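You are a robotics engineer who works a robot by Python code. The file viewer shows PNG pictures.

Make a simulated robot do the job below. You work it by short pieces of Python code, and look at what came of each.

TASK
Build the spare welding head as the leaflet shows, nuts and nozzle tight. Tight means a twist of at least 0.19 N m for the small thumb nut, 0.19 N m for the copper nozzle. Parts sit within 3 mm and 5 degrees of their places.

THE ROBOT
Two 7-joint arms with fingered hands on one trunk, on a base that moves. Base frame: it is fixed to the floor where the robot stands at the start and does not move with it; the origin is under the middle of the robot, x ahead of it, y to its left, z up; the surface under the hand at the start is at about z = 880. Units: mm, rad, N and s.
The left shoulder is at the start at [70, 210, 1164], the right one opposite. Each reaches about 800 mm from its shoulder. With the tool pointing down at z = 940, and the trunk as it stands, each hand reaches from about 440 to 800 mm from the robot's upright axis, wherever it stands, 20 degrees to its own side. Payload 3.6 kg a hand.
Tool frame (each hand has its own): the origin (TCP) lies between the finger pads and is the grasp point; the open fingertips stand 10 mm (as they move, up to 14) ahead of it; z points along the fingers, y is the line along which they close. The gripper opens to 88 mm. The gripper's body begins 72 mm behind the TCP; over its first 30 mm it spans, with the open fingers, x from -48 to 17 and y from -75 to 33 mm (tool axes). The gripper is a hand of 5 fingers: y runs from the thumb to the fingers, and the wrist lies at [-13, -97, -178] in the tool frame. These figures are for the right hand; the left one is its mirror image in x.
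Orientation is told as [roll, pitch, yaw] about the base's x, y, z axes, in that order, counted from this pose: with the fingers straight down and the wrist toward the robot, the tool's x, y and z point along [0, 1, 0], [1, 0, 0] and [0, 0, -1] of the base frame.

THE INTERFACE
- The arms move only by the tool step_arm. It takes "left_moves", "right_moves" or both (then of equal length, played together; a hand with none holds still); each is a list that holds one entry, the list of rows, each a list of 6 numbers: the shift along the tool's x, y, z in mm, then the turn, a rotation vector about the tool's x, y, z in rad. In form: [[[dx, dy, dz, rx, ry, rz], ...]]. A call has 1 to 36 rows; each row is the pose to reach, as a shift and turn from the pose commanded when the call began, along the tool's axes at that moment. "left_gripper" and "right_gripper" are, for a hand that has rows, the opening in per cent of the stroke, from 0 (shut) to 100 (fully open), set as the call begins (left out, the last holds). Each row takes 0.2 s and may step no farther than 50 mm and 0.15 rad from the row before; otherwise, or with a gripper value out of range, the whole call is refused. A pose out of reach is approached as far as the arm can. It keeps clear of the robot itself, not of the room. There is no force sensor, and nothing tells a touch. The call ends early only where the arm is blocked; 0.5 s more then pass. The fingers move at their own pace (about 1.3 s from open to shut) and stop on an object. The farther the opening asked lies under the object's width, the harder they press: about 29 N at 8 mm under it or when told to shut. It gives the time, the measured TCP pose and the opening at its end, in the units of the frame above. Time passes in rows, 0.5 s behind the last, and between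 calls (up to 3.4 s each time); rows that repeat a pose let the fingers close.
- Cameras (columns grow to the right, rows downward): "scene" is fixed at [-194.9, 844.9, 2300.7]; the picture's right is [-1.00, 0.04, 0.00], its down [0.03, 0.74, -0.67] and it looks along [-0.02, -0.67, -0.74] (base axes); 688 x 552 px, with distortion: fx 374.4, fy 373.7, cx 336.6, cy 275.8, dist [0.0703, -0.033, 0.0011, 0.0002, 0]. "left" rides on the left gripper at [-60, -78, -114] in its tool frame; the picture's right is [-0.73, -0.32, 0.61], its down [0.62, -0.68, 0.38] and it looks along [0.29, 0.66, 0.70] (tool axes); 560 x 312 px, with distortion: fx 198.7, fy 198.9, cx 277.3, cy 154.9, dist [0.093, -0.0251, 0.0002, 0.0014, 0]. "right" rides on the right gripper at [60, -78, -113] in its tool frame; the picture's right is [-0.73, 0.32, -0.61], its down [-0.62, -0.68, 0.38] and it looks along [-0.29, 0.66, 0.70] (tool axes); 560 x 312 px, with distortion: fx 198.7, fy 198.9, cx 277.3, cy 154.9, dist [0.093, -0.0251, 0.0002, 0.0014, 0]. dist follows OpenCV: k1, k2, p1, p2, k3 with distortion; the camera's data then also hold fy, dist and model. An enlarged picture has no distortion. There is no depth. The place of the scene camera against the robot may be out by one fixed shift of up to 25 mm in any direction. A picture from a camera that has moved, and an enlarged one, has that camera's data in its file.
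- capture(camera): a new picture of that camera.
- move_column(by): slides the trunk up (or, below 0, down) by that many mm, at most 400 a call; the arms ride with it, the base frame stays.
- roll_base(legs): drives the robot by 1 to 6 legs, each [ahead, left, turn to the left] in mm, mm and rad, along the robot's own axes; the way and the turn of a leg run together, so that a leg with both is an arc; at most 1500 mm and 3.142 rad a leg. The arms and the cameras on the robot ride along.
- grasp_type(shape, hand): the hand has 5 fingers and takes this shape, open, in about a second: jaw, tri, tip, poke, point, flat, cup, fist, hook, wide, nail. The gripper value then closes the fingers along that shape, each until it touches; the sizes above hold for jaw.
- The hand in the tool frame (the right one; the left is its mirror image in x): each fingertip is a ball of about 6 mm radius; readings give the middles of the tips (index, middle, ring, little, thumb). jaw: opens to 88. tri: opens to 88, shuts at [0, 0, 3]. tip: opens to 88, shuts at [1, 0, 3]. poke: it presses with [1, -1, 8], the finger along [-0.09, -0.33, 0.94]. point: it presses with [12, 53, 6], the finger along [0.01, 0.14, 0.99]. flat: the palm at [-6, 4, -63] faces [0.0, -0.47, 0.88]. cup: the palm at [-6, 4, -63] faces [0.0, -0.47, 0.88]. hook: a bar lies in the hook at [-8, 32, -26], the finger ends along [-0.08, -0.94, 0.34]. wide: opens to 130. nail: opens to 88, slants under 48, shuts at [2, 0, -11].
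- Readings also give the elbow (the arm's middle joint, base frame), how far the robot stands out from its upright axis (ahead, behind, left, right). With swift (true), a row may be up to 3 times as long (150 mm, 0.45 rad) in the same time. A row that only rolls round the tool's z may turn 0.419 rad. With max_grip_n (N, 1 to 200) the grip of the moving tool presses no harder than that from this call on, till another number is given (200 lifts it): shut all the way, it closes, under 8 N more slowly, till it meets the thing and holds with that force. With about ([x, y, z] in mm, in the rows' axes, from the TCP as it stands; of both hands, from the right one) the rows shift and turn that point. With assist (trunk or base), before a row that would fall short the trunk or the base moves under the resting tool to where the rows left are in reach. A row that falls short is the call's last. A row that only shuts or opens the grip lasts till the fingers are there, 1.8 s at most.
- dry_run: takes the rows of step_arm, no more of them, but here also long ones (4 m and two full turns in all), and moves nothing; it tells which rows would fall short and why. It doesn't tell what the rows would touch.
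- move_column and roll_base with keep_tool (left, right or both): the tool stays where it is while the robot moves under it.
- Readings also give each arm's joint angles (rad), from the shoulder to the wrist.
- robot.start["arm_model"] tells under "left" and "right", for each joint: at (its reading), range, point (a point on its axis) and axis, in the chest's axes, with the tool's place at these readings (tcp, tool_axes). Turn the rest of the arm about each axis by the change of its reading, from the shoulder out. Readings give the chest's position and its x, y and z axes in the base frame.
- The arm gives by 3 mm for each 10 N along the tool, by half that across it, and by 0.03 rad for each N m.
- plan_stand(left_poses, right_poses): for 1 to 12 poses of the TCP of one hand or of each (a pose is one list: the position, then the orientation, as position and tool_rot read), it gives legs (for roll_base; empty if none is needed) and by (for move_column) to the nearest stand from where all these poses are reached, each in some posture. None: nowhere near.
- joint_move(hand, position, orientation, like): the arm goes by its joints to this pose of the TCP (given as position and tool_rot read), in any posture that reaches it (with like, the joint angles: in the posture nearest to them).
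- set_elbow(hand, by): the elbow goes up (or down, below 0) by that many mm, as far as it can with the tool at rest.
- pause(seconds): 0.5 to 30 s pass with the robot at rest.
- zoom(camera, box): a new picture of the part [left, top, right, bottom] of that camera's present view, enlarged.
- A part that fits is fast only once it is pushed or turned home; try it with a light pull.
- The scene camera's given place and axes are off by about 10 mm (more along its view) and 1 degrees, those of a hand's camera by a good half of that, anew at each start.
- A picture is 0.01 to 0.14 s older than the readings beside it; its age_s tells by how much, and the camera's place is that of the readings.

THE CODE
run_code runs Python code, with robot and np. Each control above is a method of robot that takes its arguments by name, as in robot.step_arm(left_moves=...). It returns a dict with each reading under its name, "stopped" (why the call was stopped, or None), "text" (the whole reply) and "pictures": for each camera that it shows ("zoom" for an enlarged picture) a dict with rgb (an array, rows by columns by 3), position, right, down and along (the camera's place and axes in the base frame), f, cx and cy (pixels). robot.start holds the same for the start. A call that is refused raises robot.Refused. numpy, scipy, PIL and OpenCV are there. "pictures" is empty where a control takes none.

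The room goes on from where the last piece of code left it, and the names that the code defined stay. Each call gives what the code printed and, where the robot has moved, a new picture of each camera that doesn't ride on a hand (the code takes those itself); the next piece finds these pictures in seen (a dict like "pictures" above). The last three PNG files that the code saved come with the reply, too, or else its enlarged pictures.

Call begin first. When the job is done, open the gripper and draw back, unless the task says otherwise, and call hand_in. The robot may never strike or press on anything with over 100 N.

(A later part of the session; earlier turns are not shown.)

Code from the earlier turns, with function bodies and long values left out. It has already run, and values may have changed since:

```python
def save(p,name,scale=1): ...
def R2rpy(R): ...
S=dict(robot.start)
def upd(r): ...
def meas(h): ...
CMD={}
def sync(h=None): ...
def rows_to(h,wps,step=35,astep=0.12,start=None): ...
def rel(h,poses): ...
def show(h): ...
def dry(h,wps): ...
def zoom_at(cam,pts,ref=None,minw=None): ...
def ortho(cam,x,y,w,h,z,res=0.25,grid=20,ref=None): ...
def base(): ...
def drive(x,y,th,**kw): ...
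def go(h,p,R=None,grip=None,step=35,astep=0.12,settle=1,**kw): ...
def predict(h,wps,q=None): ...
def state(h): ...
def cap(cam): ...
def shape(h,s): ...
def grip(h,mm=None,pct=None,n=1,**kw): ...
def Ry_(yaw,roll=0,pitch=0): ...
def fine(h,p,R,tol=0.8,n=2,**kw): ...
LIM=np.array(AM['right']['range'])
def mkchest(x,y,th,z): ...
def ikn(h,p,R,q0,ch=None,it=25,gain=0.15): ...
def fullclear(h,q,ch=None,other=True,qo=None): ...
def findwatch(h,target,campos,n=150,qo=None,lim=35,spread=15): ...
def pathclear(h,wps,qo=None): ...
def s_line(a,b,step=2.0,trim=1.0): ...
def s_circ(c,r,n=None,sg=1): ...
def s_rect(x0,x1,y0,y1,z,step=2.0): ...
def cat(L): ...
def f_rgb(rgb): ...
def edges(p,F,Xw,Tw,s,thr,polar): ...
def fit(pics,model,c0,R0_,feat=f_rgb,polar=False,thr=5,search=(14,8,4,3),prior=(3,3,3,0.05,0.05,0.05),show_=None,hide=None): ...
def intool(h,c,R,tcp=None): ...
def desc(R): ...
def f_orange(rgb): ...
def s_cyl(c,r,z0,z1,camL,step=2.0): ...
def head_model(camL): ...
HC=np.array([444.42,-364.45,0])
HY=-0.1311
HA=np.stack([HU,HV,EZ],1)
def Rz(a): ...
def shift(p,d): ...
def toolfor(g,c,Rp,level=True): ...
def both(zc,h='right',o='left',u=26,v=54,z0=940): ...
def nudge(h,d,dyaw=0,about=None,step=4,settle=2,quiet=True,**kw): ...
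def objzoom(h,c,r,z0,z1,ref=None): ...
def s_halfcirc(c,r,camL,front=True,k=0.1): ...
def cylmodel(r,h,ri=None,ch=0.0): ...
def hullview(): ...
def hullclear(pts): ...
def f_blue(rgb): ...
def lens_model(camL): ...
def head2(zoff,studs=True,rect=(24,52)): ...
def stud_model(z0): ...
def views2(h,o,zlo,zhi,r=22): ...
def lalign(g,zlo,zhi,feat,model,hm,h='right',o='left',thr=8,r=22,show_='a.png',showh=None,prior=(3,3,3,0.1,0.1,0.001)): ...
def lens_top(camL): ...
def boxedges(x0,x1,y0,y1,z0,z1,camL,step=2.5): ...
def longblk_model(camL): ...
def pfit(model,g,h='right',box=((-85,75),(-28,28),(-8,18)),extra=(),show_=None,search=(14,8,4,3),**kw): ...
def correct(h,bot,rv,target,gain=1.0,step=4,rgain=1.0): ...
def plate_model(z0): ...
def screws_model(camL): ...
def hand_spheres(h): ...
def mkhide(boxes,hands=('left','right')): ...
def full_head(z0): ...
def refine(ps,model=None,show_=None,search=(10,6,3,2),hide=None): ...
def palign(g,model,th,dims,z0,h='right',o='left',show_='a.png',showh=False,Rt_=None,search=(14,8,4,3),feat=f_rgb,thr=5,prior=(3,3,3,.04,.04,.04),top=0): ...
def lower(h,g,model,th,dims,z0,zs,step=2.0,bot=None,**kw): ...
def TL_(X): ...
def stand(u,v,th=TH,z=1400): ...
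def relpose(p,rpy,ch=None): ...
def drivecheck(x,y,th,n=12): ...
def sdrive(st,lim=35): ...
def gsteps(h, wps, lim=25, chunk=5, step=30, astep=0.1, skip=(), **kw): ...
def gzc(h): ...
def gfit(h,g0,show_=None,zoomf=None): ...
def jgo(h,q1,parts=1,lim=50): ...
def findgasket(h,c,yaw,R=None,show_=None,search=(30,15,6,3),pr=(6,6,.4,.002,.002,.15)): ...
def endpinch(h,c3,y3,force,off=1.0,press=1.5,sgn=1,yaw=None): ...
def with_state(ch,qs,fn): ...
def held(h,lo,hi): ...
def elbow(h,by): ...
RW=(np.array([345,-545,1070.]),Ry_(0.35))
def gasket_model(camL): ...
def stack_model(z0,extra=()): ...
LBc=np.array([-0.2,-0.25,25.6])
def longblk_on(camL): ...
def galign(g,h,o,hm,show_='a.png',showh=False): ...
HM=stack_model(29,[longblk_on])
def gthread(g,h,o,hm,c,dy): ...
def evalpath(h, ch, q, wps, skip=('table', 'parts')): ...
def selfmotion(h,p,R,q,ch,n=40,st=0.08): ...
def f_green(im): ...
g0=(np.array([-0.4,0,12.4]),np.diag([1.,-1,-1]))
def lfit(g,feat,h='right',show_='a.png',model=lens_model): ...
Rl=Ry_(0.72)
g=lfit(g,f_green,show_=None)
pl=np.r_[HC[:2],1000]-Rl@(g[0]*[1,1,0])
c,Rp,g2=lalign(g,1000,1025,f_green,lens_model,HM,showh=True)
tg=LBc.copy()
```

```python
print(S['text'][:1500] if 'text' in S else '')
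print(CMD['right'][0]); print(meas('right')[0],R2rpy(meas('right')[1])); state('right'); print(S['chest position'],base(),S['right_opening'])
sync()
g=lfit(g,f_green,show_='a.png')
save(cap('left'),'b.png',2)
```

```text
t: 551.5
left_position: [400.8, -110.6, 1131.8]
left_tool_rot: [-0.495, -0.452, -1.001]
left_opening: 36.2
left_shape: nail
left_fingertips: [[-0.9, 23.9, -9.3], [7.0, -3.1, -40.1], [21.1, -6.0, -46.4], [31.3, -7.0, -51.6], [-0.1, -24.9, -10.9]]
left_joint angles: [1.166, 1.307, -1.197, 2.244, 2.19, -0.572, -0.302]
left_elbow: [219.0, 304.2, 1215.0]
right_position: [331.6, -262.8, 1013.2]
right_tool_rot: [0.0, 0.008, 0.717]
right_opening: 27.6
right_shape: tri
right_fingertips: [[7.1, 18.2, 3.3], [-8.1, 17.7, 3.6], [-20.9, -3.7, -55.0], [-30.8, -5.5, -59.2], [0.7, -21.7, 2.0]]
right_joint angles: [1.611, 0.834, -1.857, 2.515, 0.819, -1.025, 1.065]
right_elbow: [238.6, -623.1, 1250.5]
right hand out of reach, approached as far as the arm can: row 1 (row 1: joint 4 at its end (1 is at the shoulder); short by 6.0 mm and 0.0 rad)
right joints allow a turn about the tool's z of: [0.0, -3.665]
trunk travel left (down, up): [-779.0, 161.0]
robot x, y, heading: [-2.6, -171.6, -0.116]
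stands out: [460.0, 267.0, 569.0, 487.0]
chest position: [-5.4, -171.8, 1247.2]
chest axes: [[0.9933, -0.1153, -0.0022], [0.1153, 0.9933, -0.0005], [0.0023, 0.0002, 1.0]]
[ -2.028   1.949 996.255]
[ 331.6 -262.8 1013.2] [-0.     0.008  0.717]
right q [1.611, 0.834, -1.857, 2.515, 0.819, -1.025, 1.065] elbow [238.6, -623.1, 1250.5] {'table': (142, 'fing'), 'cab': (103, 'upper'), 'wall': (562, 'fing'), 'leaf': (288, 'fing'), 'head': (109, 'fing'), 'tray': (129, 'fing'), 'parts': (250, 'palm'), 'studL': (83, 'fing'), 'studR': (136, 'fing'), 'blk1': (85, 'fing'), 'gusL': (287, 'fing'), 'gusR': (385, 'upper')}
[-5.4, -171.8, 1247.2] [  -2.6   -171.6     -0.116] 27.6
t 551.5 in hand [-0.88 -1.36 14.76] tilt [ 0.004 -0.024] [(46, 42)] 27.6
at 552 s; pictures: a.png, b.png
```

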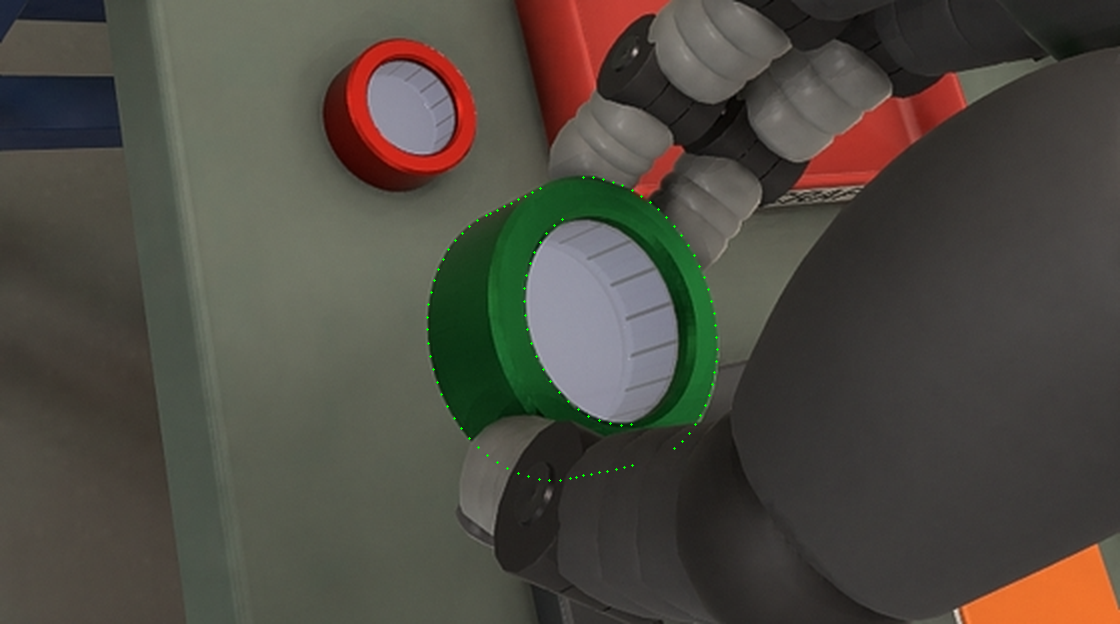

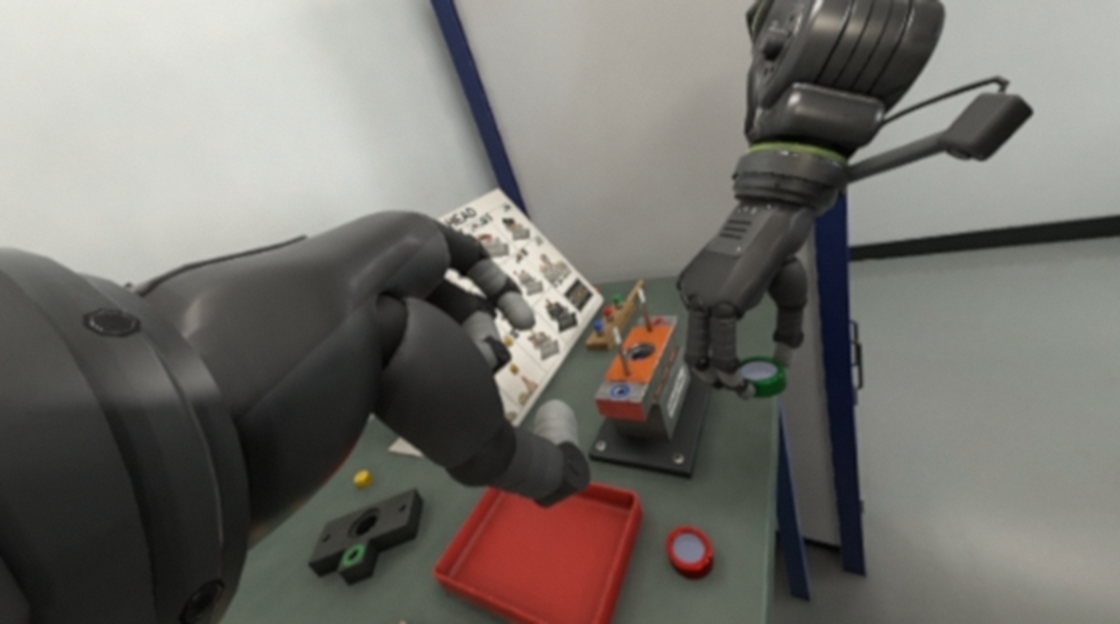

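```python
def play(h,poses,grip=None,quiet=False,**kw):
    r=None
    for i in range(0,len(poses),36):
        ch=poses[i:i+36]; a={h+'_moves':[rel(h,ch)]}
        if grip is not None and i==0: a[h+'_gripper']=float(grip)
        r=upd(robot.step_arm(**a,**kw))
        if r['stopped']:
            print('STOPPED',r['stopped']); sync(h); return r
        if 'out of reach' in r['text']:
            print([l for l in r['text'].split('\n') if 'out of reach' in l]); sync(h); raise RuntimeError('fell short')
        CMD[h]=ch[-1]
    if not quiet: show(h)
    return r
def nudge(h,d,dyaw=0,about=None,step=4,settle=2,quiet=True,maxxy=25,**kw):
    assert np.linalg.norm(np.array(d,float)[:2])<=maxxy and abs(d[2])<160,'nudge too long'
    p,R=CMD[h]; p=p.copy(); Q=Rz(dyaw)
    if about is not None: p=about+Q@(p-about)
    return go(h,p+np.array(d,float),Q@R,step=step,settle=settle,quiet=quiet,**kw)
tg=HC+HA@LBc*[1,1,0]; print(tg)
pl=np.r_[tg[:2],1052]-Rl@(g[0]*[1,1,0])
ps=rows_to('right',[(np.array([370,-300,1052.]),Rl),(pl,Rl),(pl+[0,0,-58],Rl,20)],step=30); play('right',ps+[ps[-1]]*2)
held('right',22,37)
g=lfit(g,f_green,show_=None)
c,Rp,g2=lalign(g,975,998,f_green,lens_model,HM,show_=None)
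assert np.linalg.norm((tg-c)[:2])<5
nudge('right',np.r_[0.9*(tg-c)[:2],970.5-c[2]],step=5)
c,Rp,g2=lalign(g,965,988,f_green,lens_model,HM); print(S['right_opening'],g2[0])
```

```text
[ 444.189 -364.672    0.   ]
right t 554.1 pos [ 443.5 -363.6  994. ] rpy [0.004 0.001 0.72 ] open 27.6 err [-1.1 -0.5  0. ] [ 0.002  0.003 -0.   ]
  opening 27.6 t 554.1
t 554.1 in hand [-0.92 -0.73 15.01] tilt [ 0.001 -0.033] [(39, 35)] 27.6
  cam shift [ 0.34 -0.53 -0.17] [(465, 365)]
  cam shift [ 1.24 -1.96 -3.21] [(474, 343)]
bottom centre [ -1.35  -1.1  979.63] tilt [ 0.013 -0.012] [(75, 64), (89, 62)]
  cam shift [ 0.1  -0.21 -1.86] [(468, 380)]
  cam shift [ 1.25 -1.99 -3.11] [(474, 355)]
bottom centre [ -1.32  -0.91 969.37] tilt [ 0.015 -0.013] [(73, 62), (88, 63)]
27.6 [-0.218 -1.992 12.063]
at 555 s; pictures: scene, a.png
```

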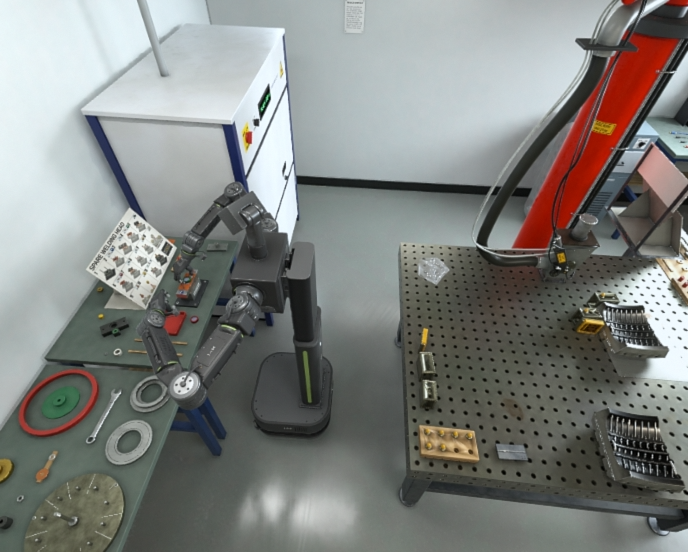

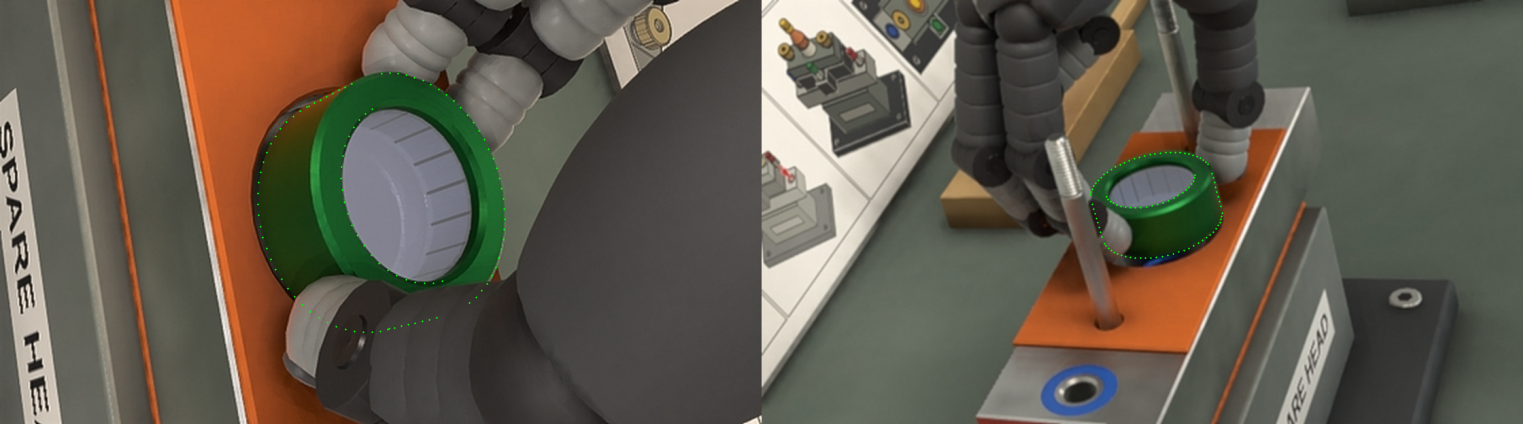

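```python
nudge('right',np.r_[1.0*(tg-c)[:2],0],step=2)
c,Rp,g2=lalign(g2,965,988,f_green,lens_model,HM,show_=None)
nudge('right',np.r_[0.7*(tg-c)[:2],966.0-c[2]],step=1.5)
c,Rp,g2=lalign(g2,962,985,f_green,lens_model,HM); print(S['right_opening'],g2[0]); show('right')
```

```text
cam shift [-0.42 -0.28 -1.45] [(479, 386)]
  cam shift [ 1.19 -1.94 -3.14] [(491, 347)]
bottom centre [ -0.22  -0.82 969.69] tilt [ 0.014 -0.012] [(71, 60), (88, 63)]
  cam shift [-1.23  0.02 -0.22] [(482, 394)]
  cam shift [ 1.16 -2.09 -3.24] [(477, 341)]
bottom centre [  1.34   0.22 966.09] tilt [ 0.035 -0.008] [(58, 47), (82, 45)]
26.5 [-3.015 -0.328 15.482]
right t 556.9 pos [ 445.3 -361.8  981.8] rpy [0.004 0.001 0.72 ] open 26.5 err [-1.4 -0.6  0.6] [ 0.002  0.003 -0.   ]
at 557 s; pictures: scene, a.png
```

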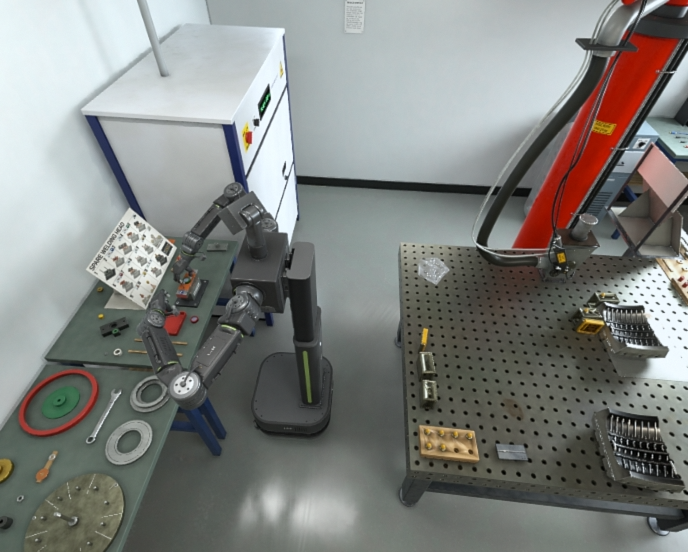

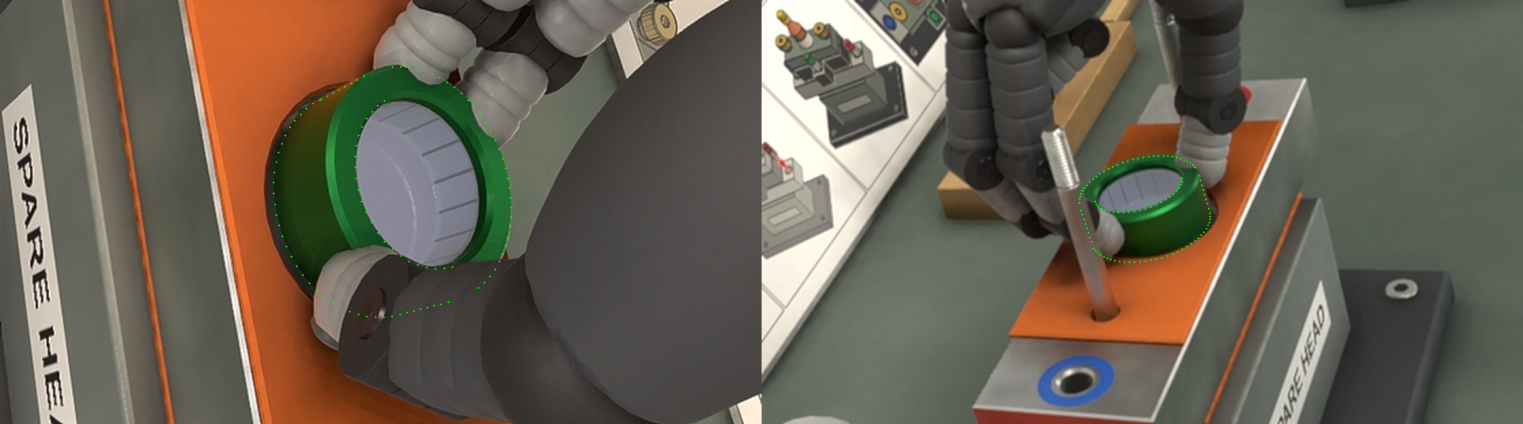

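```python
nudge('right',[-1.4,-0.5,0],step=1)
nudge('right',[0,0,-1.5],step=1)
c,Rp,g2=lalign(g2,962,985,f_green,lens_model,HM,show_='b.png'); print(S['right_opening'],g2[0]); show('right')
grip('right',38,n=4)
nudge('right',[0,0,22],step=8)
a,A,b,B=views2('right','left',962,985); dh=refine([A],HM); do=refine([B],HM)
c,Rp,info=fit([shift(a,dh),shift(b,do)],lens_top,np.r_[tg[:2],964],np.eye(3),f_green,False,8,search=(16,8,4,3),prior=(3,3,3,.1,.1,.001),show_='a.png',hide=mkhide([]))
print(c-HC,Rp[:2,2],info)
```

```text
cam shift [-1.12 -0.28 -1.08] [(496, 407)]
  cam shift [ 1.32 -2.08 -3.28] [(478, 338)]
bottom centre [  2.43   1.37 962.31] tilt [ 0.008 -0.075] [(58, 34), (47, 24)]
21.8 [-2.692  1.755 17.7  ]
right t 558.8 pos [ 444.9 -362.   981.1] rpy [ 0.004 -0.001  0.72 ] open 21.8 err [-0.4 -0.3  1.4] [0.004 0.002 0.   ]
right opening 33.6 [[7.4, 21.8, 2.9], [-7.0, 23.0, 3.0], [-0.4, -22.6, 2.0]]
  cam shift [ 0.98 -0.63 -1.1 ] [(452, 346)]
  cam shift [ 1.26 -1.97 -3.31] [(493, 351)]
[ -0.015  -0.146 962.571] [-0.007  0.016] [(48, 42), (67, 58)]
at 562 s; pictures: scene, b.png, a.png
```

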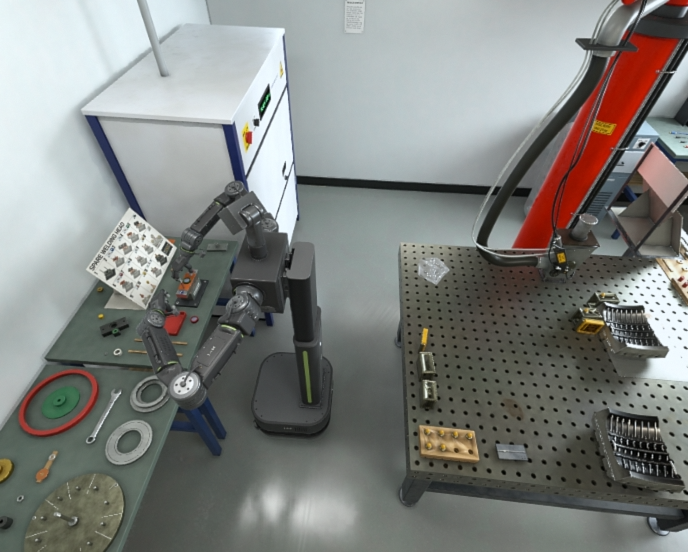

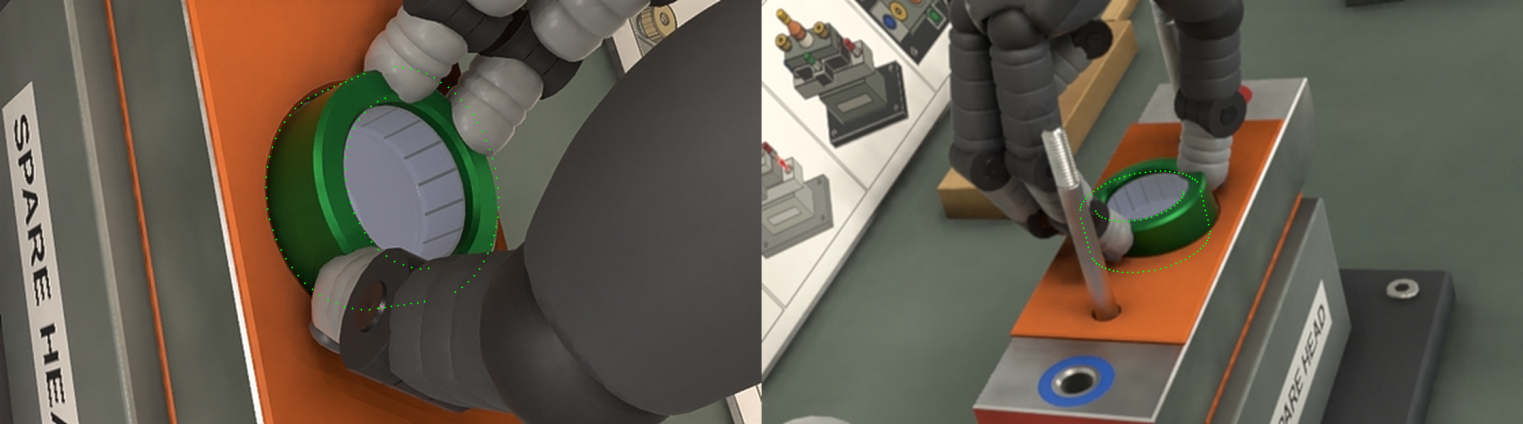

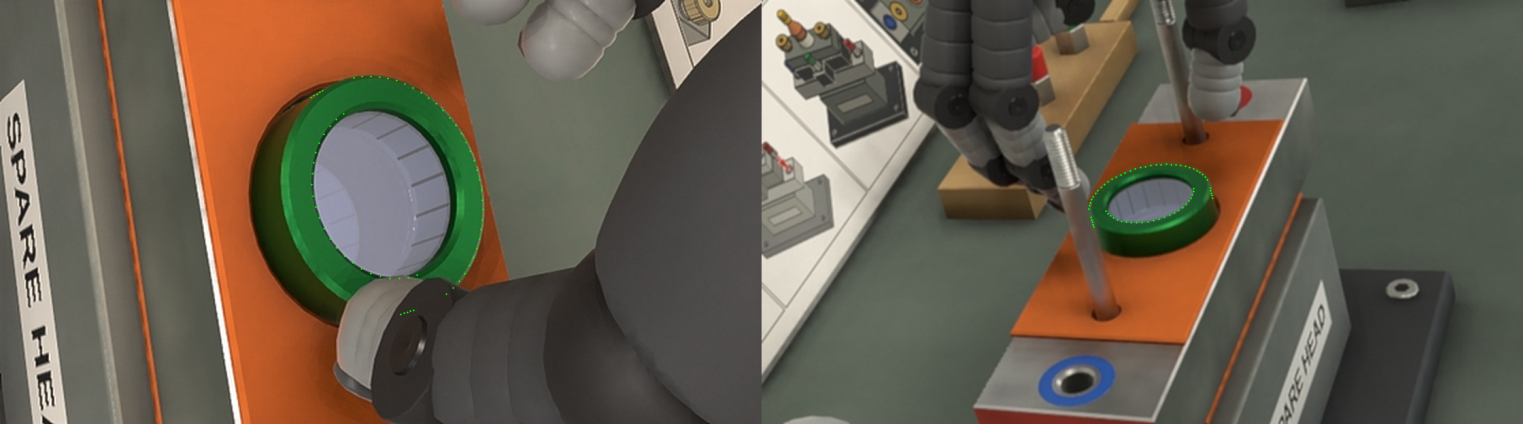

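```python
nudge('right',[0,0,60],step=20)
gsteps('right',[(np.array([420,-450,1075.]),Ry_(0.55)),RW],lim=15)
shape('right','jaw'); grip('right',62,max_grip_n=200)
shape('left','jaw'); grip('left',pct=100,max_grip_n=200)
Rb=Ry_(-1.063); w=[(np.array([560,-100,1080.]),Ry_(-1.03,-0.2,-0.2)),(np.array([700,-140,1000.]),Rb)]
print(pathclear('left',w))
gsteps('left',w)
r=cap('left'); save(r,'a.png',2)
im,p=ortho('left',735,-175,170,170,903,res=0.25,ref=r); im.save('b.png'); save(p,'c.png',2)
```

```text
right t 567.3 pos [ 346.4 -547.3 1068.3] rpy [0.001 0.005 0.353] open 38.0 err [ 1.4 -2.3 -1.7] [-0.001  0.005  0.003]
   [1.829, 1.731, -1.787, 2.292, 1.497, -0.988, 0.113] {}
right jaw None 79.0 [[3.9, 47.0, 3.4], [-8.9, 47.8, 3.9], [-22.7, 46.3, 1.0], [-36.5, 41.7, -13.1], [-0.4, -48.0, 0.3]]
right opening 61.9 [[4.8, 36.6, 4.8], [-9.1, 37.4, 4.6], [0.1, -37.0, 2.6]]
left jaw None 78.1 [[-5.2, 47.2, 2.6], [9.1, 44.2, 3.9], [24.0, 45.3, 1.5], [36.3, 41.4, -13.4], [-0.7, -48.7, 3.0]]
left opening 86.5 [[-4.3, 50.4, 2.0], [9.2, 50.1, 2.9], [-0.4, -50.7, 0.8]]
({'table': 106, 'cab': 640, 'wall': 203, 'leaf': 79, 'head': 234, 'tray': 102, 'parts': 384, 'studL': 193, 'studR': 269, 'blk1': 197, 'gusL': 161, 'gusR': 412, 'arm': 311, 'torso': 166, 'headcam': 219}, np.float64(0.1))
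left t 576.2 pos [ 696.  -140.4  999.6] rpy [-0.006  0.003 -1.062] open 86.5 err [-4.  -0.4 -0.4] [-0.     0.007  0.001]
   [1.393, 0.318, -1.375, 0.707, 1.752, -1.005, -0.691] {}
at 576 s; pictures: scene, a.png, b.png, c.png
```

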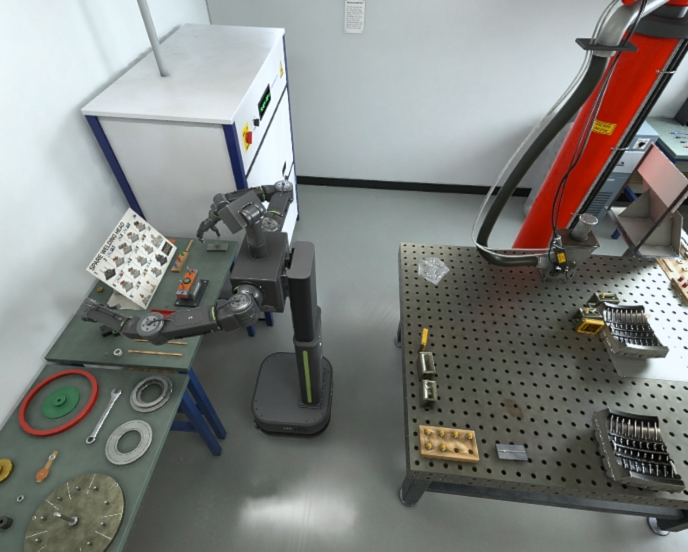

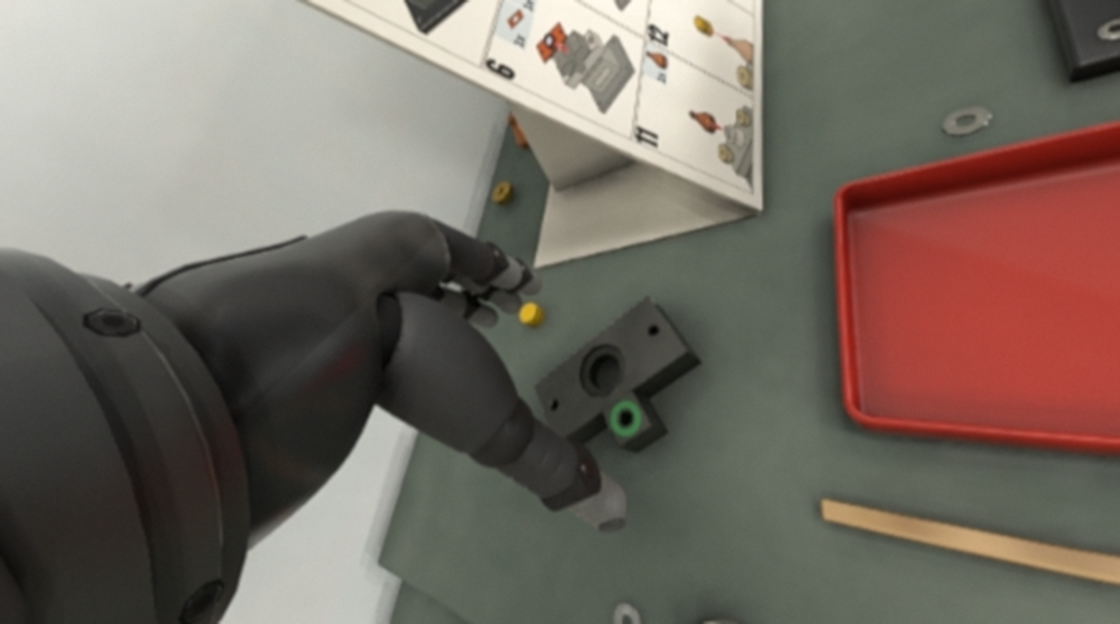

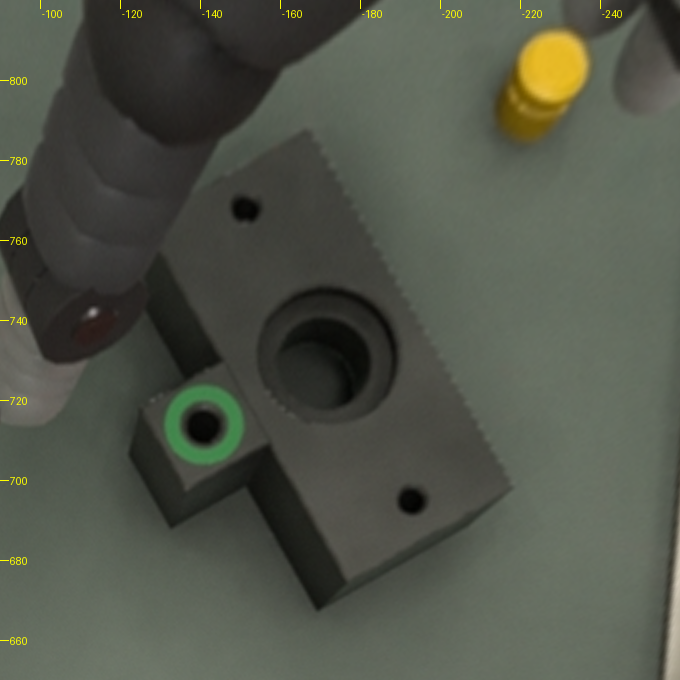

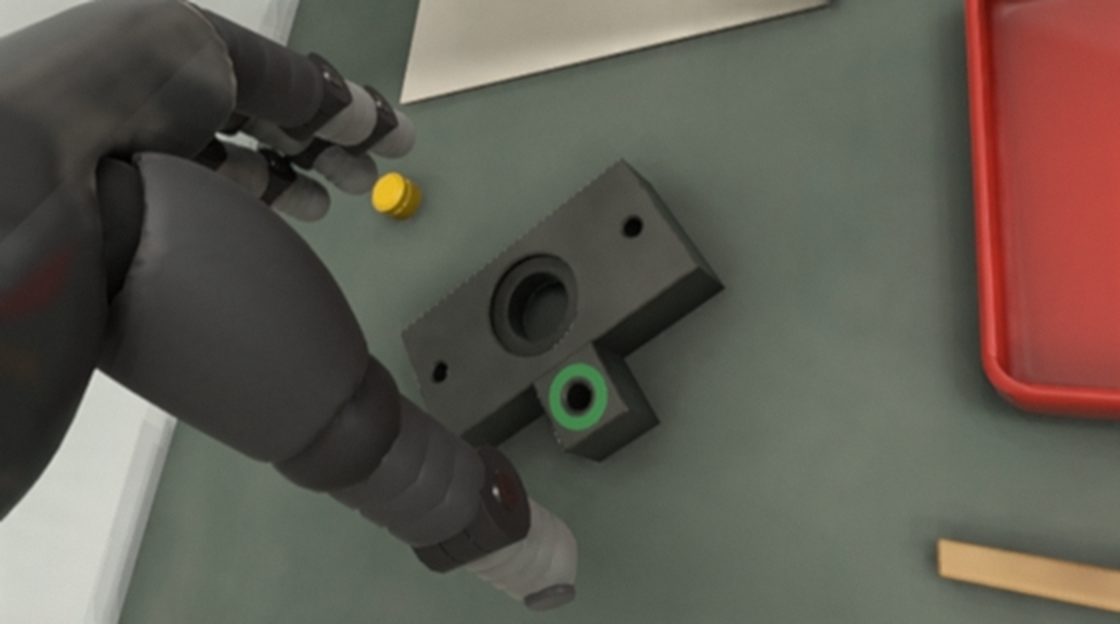

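```python
def blk_model(th=24,lug=48):
    def m(camL):
        P=[(-24,-52),(24,-52),(24,52),(-24,52),(-24,12),(-lug,12),(-lug,-12),(-24,-12)]; L=[]; n=len(P); vis=[]
        for i in range(n):
            a,b=np.array(P[i],float),np.array(P[(i+1)%n],float); t=(b-a)/np.linalg.norm(b-a); vis.append((camL[:2]-a)@np.array([t[1],-t[0]])>3)
            L.append(s_line([*a,0],[*b,0],2.5))
            if vis[-1]: L.append(s_line([*a,-th],[*b,-th],2.5))
        for i in(0,1,2,3,5,6):
            if vis[i] or vis[i-1]: L.append(s_line([*P[i],-th],[*P[i],0],2.5))
        L+=[s_circ([0,0,0],17.4),s_circ([-36,0,0],9.8),s_circ([-36,0,0],5.8),s_circ([0,42,0],3.6),s_circ([0,-42,0],3.6)]
        return cat(L)
    return m
z=objzoom('left',[730,-170],58,880,904,r)
for th in(20,22,24,26):
    c,Rp,info=fit([z],blk_model(th),[731.5,-172,879.8+th],Rz(-1.052),search=(14,8,4,3),prior=(5,5,3,.01,.01,.05),hide=mkhide([],('left',)),show_='a.png' if th==24 else None)
    print(th,c,desc(Rp),info)
```

```text
20 [ 731.414 -172.136  902.548] yaw -1.0583 tilt [ 0.013 -0.005] [(377, 255)]
22 [ 731.582 -172.181  902.356] yaw -1.0569 tilt [ 0.01  -0.004] [(378, 304)]
24 [ 732.243 -172.623  901.425] yaw -1.0593 tilt [0.005 0.006] [(379, 300)]
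26 [ 732.296 -172.59   901.379] yaw -1.0578 tilt [0.002 0.003] [(383, 272)]
at 576 s; pictures: a.png
```

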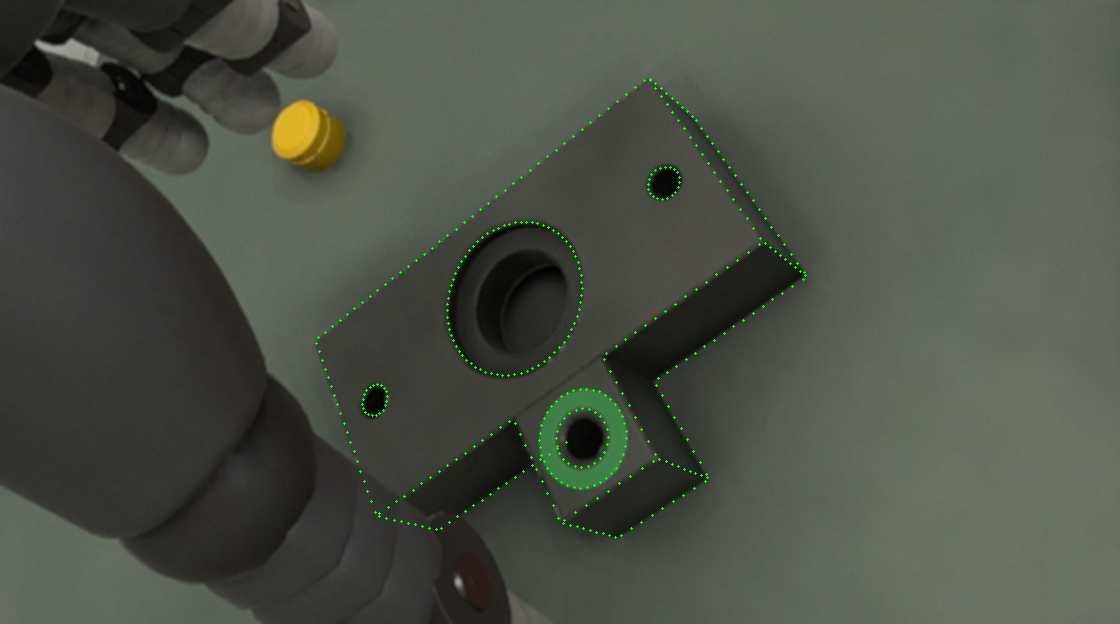

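```python
BM=blk_model(23); cb=np.array([731.8,-172.3,902.6]); yb=-1.058
def blkgrasp(cb,yb):
    R=Ry_(yb); return cb-12*R[:,1]-5*R[:,0]+[0,0,-6],R
pt,R=blkgrasp(cb,yb); print(pt,predict('left',[(pt+[0,0,40],R),(pt,R)])); print(S['chest position'])
print(dry('left',[(pt+[0,0,40],R),(pt,R)])[:600])
```

```text
[ 721.556 -164.297  896.6  ] {'q': array([ 1.22,  0.09, -1.26,  0.33,  1.73, -0.9 , -0.96]), 'miss': np.float64(38.5), 'table': (17, 'fing'), 'cab': (623, 'fing'), 'wall': (204, 'fing'), 'leaf': (66, 'fing'), 'head': (208, 'cam'), 'tray': (51, 'palm'), 'parts': (354, 'fing'), 'studL': (216, 'cam'), 'studR': (293, 'cam'), 'blk1': (180, 'cam'), 'gusL': (144, 'fing'), 'gusR': (395, 'fing')}
[-4.4, -172.2, 1244.1]
left hand would fall short: row 1, 2 (row 1: the arm is stretched; short by 31.0 mm and 0.0 rad; no clear posture reaches the last pose from here; it does with the base 100.0 mm ahead and 0.0 to the left; with assist the robot looks for a place from which the rows are in reach)
left fingertips at the last pose, as now bent (base frame): [[740.0, -210.0, 894.0], [752.0, -203.0, 893.0], [765.0, -197.0, 895.0], [775.0, -187.0, 911.0], [695.0, -120.0, 895.0]]
at 576 s; pictures: scene
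```

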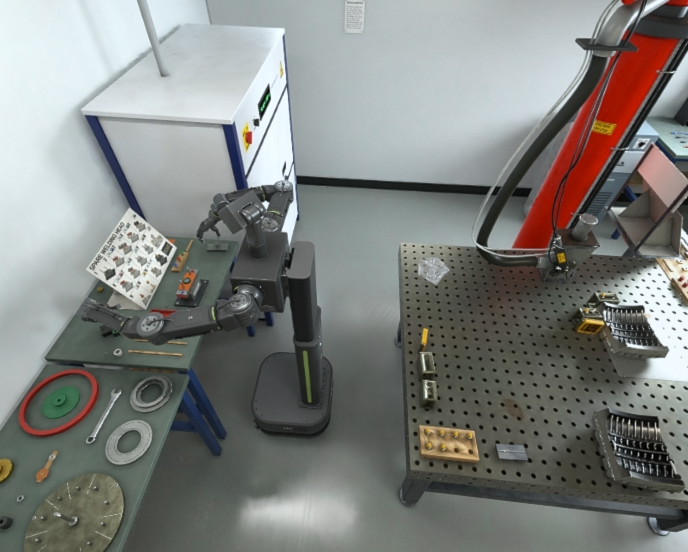

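```python
st=stand(-275,545,-0.115,1235); ch=mkchest(*st); print(st)
ql=np.array(S['left_joint angles'])
q,ep,er=ikn('left',*CMD['left'],ql,ch)
Rh=Ry_(HY); ph=np.r_[HC[:2],0]-12*Rh[:,1]-5*Rh[:,0]
r_=evalpath('left',ch,q,[(pt+[0,0,40],R),(pt,R),(pt+[-20,10,100],R),(np.array([520,-250,1070.]),Ry_(-0.6)),(ph+[0,0,1055],Rh),(ph+[0,0,987],Rh)])
print(r_[:3],[x.round(2) for x in r_[3]])
print({k:round(v) for k,v in fullclear('left',r_[3][-2],ch,other=False).items()})
def f_():
    return findwatch('right',[444,-364,1005],[420,-580,1130],n=120,qo=r_[3][-2],lim=40)
qr,_,_=ikn('right',*RW,np.array(S['right_joint angles']),ch)
B=with_state(ch,{'right':qr,'left':q},f_)
for b_ in B[:5]: print(round(b_[0],2),b_[1].round(),R2rpy(b_[2]).round(2),b_[3].round(2),{k:round(v) for k,v in b_[4].items() if v<90})
print(with_state(ch,{'right':qr,'left':q},lambda:fullclear('right',qr,qo=r_[3][-2])))
```

```text
(np.float64(69.95337948813747), np.float64(-172.44450324049478), -0.115, 1235)
({'leaf': 62, 'head': 53, 'studL': 1, 'studR': 15, 'blk1': 26}, 0.05, np.float64(0.78)) [array([ 1.3 ,  0.43, -1.48,  1.05,  1.63, -0.83, -0.44]), array([ 1.23,  0.39, -1.48,  0.96,  1.64, -0.78, -0.51]), array([ 1.4 ,  0.55, -1.49,  1.27,  1.6 , -0.9 , -0.28]), array([ 1.67,  0.46, -1.64,  2.06,  1.04, -1.25,  1.23]), array([ 2.02, -0.21, -1.88,  1.82,  1.31, -1.36,  2.07]), array([ 1.97, -0.31, -2.06,  1.8 ,  1.23, -1.23,  2.21])]
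{'table': 161, 'cab': 352, 'wall': 440, 'leaf': 192, 'head': 99, 'tray': 155, 'parts': 196, 'studL': 32, 'studR': 35, 'blk1': 72, 'gusL': 166, 'gusR': 265, 'torso': 77, 'headcam': 142}
1.32 [ 366. -470. 1044.] [-2.78  1.56  1.84] [ 1.66  1.72 -1.98  2.07  2.39 -1.14  1.55] {'cab': 55, 'head': 77, 'parts': 60, 'studR': 78, 'blk1': 47, 'arm': 60}
1.18 [ 375. -481. 1015.] [ 0.22  1.21 -1.54] [ 1.73  1.76 -1.97  2.24  1.9  -1.07  1.94] {'table': 77, 'cab': 71, 'head': 82, 'parts': 40, 'studR': 76, 'blk1': 54, 'arm': 75}
1.05 [ 378. -464. 1054.] [-1.42  1.45 -3.08] [ 1.67  1.65 -1.93  2.05  2.39 -1.19  1.71] {'cab': 50, 'head': 78, 'parts': 73, 'studR': 69, 'blk1': 46, 'arm': 55}
1.04 [ 371. -459. 1068.] [-1.32  1.21  3.08] [ 1.5   1.72 -1.71  2.16  2.36 -1.18  2.12] {'cab': 61, 'studR': 80, 'blk1': 67, 'arm': 47}
0.95 [ 349. -450. 1046.] [-0.91  1.26 -2.65] [ 1.52  1.71 -1.75  2.22  2.21 -1.21  2.04] {'cab': 65, 'head': 90, 'parts': 73, 'studR': 87, 'blk1': 69, 'arm': 48}
{'table': 176.00006937862145, 'cab': 112.76244083575205, 'wall': 498.85789996494054, 'leaf': 255.1996320833652, 'head': 160.88895565273802, 'tray': 300.39969783022, 'parts': 131.00006937862145, 'studL': 203.0007032658669, 'studR': 123.31005758230364, 'blk1': 123.18459021017387, 'gusL': 305.9105367235943, 'gusR': 232.15039599320943, 'arm': 81.80757779364865, 'torso': 163.07429887115165, 'headcam': 217.28175077915063}
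at 576 s; pictures: none, as the robot has not moved
```

```python
print(LIM.T)
for st2 in[stand(-275,545,-0.115,1300),stand(-347,538,-0.115,1240),stand(-347,538,-0.115,1310),stand(-347,450,-0.115,1280),stand(-290,450,-0.115,1240),stand(-290,450,-0.115,1300)]:
    ch2=mkchest(*st2); q,ep,er=ikn('left',np.array([560,-200,1070.]),Ry_(-0.9),r_[3][2],ch2)
    r2=evalpath('left',ch2,q,[(np.array([520,-250,1070.]),Ry_(-0.6)),(ph+[0,0,1055],Rh),(ph+[0,0,987],Rh)])
    q2,ep,er=ikn('left',pt,R,r_[3][1],ch2)
    print(np.round(st2,2),r2 and (r2[1:3],r2[3][-1].round(2),round(fullclear('left',r2[3][-2],ch2,other=False)['torso'])),'pick',round(ep),q2.round(2))
```

```text
[[-1.152 -0.401 -2.566  0.035 -2.862 -1.414 -3.002]
 [ 2.967  2.566  2.566  2.513  2.862  1.414  3.002]]
[  69.95 -172.44   -0.12 1300.  ] ((0.04, np.float64(1.09)), array([ 1.76, -0.33, -2.14,  1.72,  1.05, -1.26,  2.25]), 77) pick 0 [ 1.12  0.28 -1.44  0.73  1.7  -0.71 -0.72]
[  -2.37 -171.14   -0.12 1240.  ] ((0.05, np.float64(1.03)), array([ 1.82, -0.19, -2.04,  1.62,  1.14, -1.22,  1.97]), 144) pick 34 [ 1.24  0.11 -1.34  0.36  1.8  -0.89 -0.94]
[  -2.37 -171.14   -0.12 1310.  ] ((0.04, np.float64(0.96)), array([ 1.61, -0.21, -2.08,  1.53,  0.95, -1.23,  1.99]), 149) pick 66 [ 1.1   0.1  -1.31  0.36  1.81 -0.79 -1.02]
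[ -12.47 -258.56   -0.12 1280.  ] ((0.04, np.float64(0.95)), array([ 1.74,  0.06, -2.11,  1.87,  0.91, -1.23,  2.05]), 149) pick 48 [ 1.16  0.26 -1.29  0.4   1.87 -0.9  -1.12]
[  44.15 -265.1    -0.12 1240.  ] ((0.05, np.float64(1.06)), array([ 1.97, -0.02, -2.14,  2.08,  1.05, -1.22,  2.25]), 92) pick 0 [ 1.2   0.47 -1.38  0.8   1.8  -0.87 -0.84]
[  44.15 -265.1    -0.12 1300.  ] ((0.06, np.float64(0.98)), array([ 1.8 , -0.06, -2.22,  2.01,  0.89, -1.24,  2.31]), 92) pick 0 [ 1.12  0.33 -1.32  0.51  1.87 -0.84 -1.08]
at 576 s; pictures: none, as the robot has not moved
```

```python
RW2=(np.array([375,-575,1075.]),Ry_(0.45))
gsteps('right',[RW2])
st=stand(-278,545,-0.115); drive(*st[:3],keep_tool='both'); upd(robot.pause(seconds=0.6)); sync(); state('left'); state('right')
r=cap('left'); z=objzoom('left',[730,-170],58,880,904,r)
cb,Rp,info=fit([z],BM,[731.5,-172,902.8],Rz(-1.058),search=(24,14,8,4,3),prior=(5,5,1,.005,.005,.05),hide=mkhide([],('left',))); yb=np.arctan2(Rp[1,0],Rp[0,0]); print(cb,yb,info)
cb[2]=902.8; pt,R=blkgrasp(cb,yb)
gsteps('left',[(pt+[0,0,35],R)],skip=('table',))
z=objzoom('left',[730,-170],58,880,904)
cb,Rp,info=fit([z],BM,cb,Rz(yb),search=(14,8,4,3),prior=(5,5,2,.005,.005,.05),hide=mkhide([],('left',)),show_='a.png'); yb=np.arctan2(Rp[1,0],Rp[0,0]); print(cb,yb,info)
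```

```text
right t 577.3 pos [ 375.7 -578.4 1073.4] rpy [0.005 0.008 0.453] open 61.3 err [ 0.7 -3.4 -1.6] [0.001 0.009 0.003]
   [1.864, 1.649, -1.817, 2.084, 1.672, -0.988, -0.159] {'cab': (71, 'fore')}
base [  59.4   -173.9     -0.113] None
left q [1.401, 0.59, -1.491, 1.297, 1.627, -0.897, -0.311] elbow [438.0, 143.8, 1197.0] {'table': (129, 'fing'), 'cab': (647, 'fing'), 'wall': (218, 'fing'), 'leaf': (86, 'fing'), 'head': (269, 'fing'), 'tray': (134, 'fing'), 'parts': (395, 'fing'), 'studL': (255, 'cam'), 'studR': (329, 'cam'), 'blk1': (245, 'cam'), 'gusL': (168, 'fing'), 'gusR': (419, 'fing')}
right q [1.883, 1.895, -1.772, 2.267, 1.686, -1.079, -0.211] elbow [5.3, -679.8, 1211.1] {'table': (203, 'fing'), 'cab': (76, 'fore'), 'wall': (474, 'fing'), 'leaf': (252, 'fing'), 'head': (208, 'fing'), 'tray': (346, 'fing'), 'parts': (158, 'fing'), 'studL': (240, 'fing'), 'studR': (163, 'fing'), 'blk1': (170, 'fing'), 'gusL': (313, 'fing'), 'gusR': (214, 'fing')}
[ 733.57 -174.01  902.16] -1.0581677442991504 [(372, 308)]
left t 582.2 pos [ 725.5 -169.6  931.4] rpy [-0.002  0.    -1.054] open 86.5 err [ 2.2 -3.6 -0.4] [-0.001  0.002  0.004]
   [1.283, 0.393, -1.459, 0.969, 1.642, -0.826, -0.494] {'table': (60, 'fing'), 'leaf': (74, 'fing')}
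[ 733.526 -173.688  901.617] -1.0579492120879763 [(279, 222)]
at 582 s; pictures: scene, a.png
```

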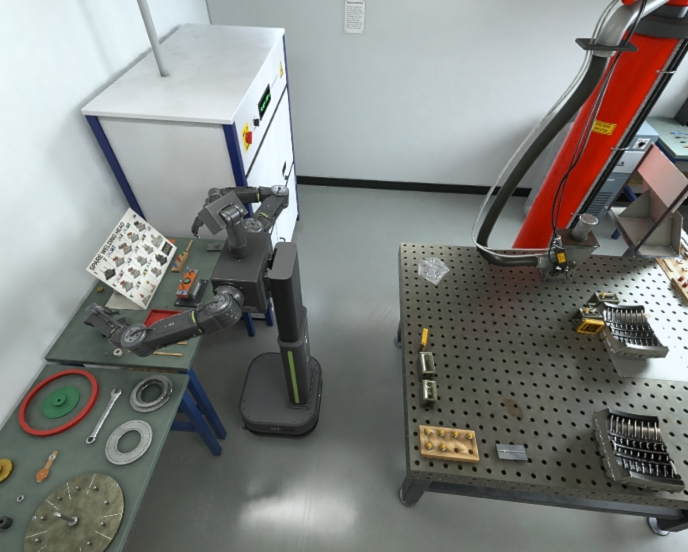

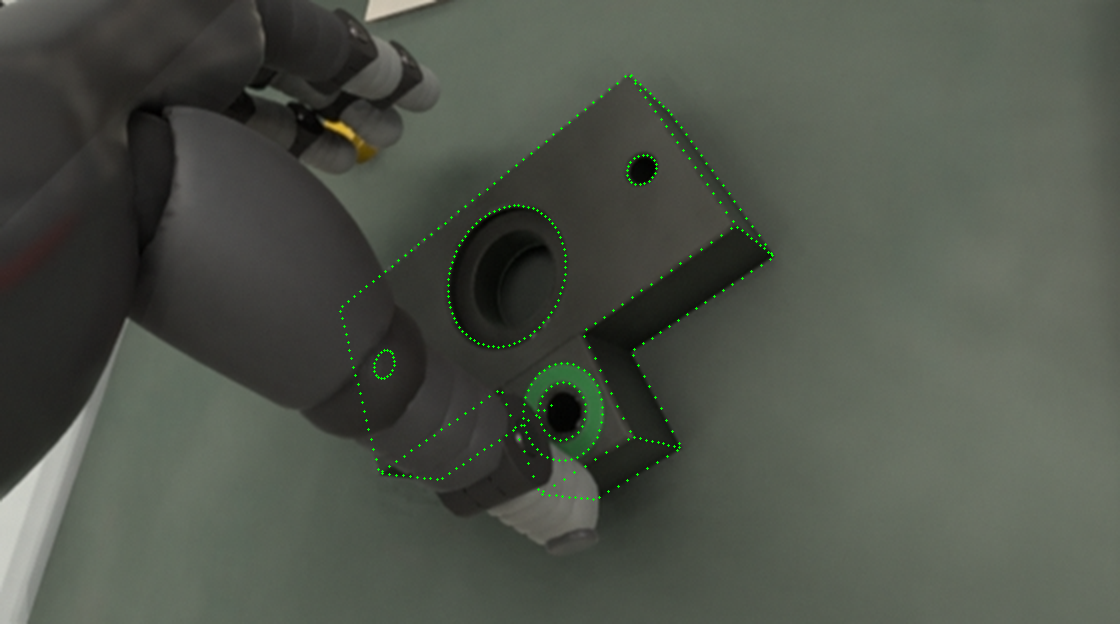

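```python
BM=blk_model(22.5); cb[2]=902.2; pt,R=blkgrasp(cb,yb); pt[2]=895.5
fine('left',pt+[0,0,18],R,n=1,step=10)
fine('left',pt,R,n=1,step=6)
grip('left',pct=0,n=3,max_grip_n=200); held('left',62,76); print(S['left_fingertips'])
g=intool('left',cb,Rz(yb))
nudge('left',[0,0,5],step=2.5,settle=0); nudge('left',[-3,2,35],step=10); held('left',62,76)
g=pfit(BM,g,'left',box=((-50,60),(-38,38),(-8,16)),show_='a.png',hide=mkhide([],('left',)))
```

```text
left at [ 723.5 -164.3  912.9] off [ 0.2  1.4 -0.6] [0.001 0.    0.003] open 86.5
left at [ 724.  -165.2  894.5] off [ 0.7  0.5 -1. ] [ 0.004  0.001 -0.   ] open 86.5
left opening 67.1 [[-4.6, 36.9, 4.6], [8.4, 36.2, 2.4], [-1.6, -40.7, 2.9]]
  opening 67.1 t 587.1
[[-4.6, 36.9, 4.6], [8.4, 36.2, 2.4], [23.0, 38.1, -0.3], [35.9, 34.7, -10.8], [-1.6, -40.7, 2.9]]
  opening 67.7 t 589.6
in hand [ 6.54 11.22 -7.99] [ 0.009 -0.021 -0.043] tilt [0.024 0.002] [(191, 157)] open 67.7
at 590 s; pictures: scene, a.png
```

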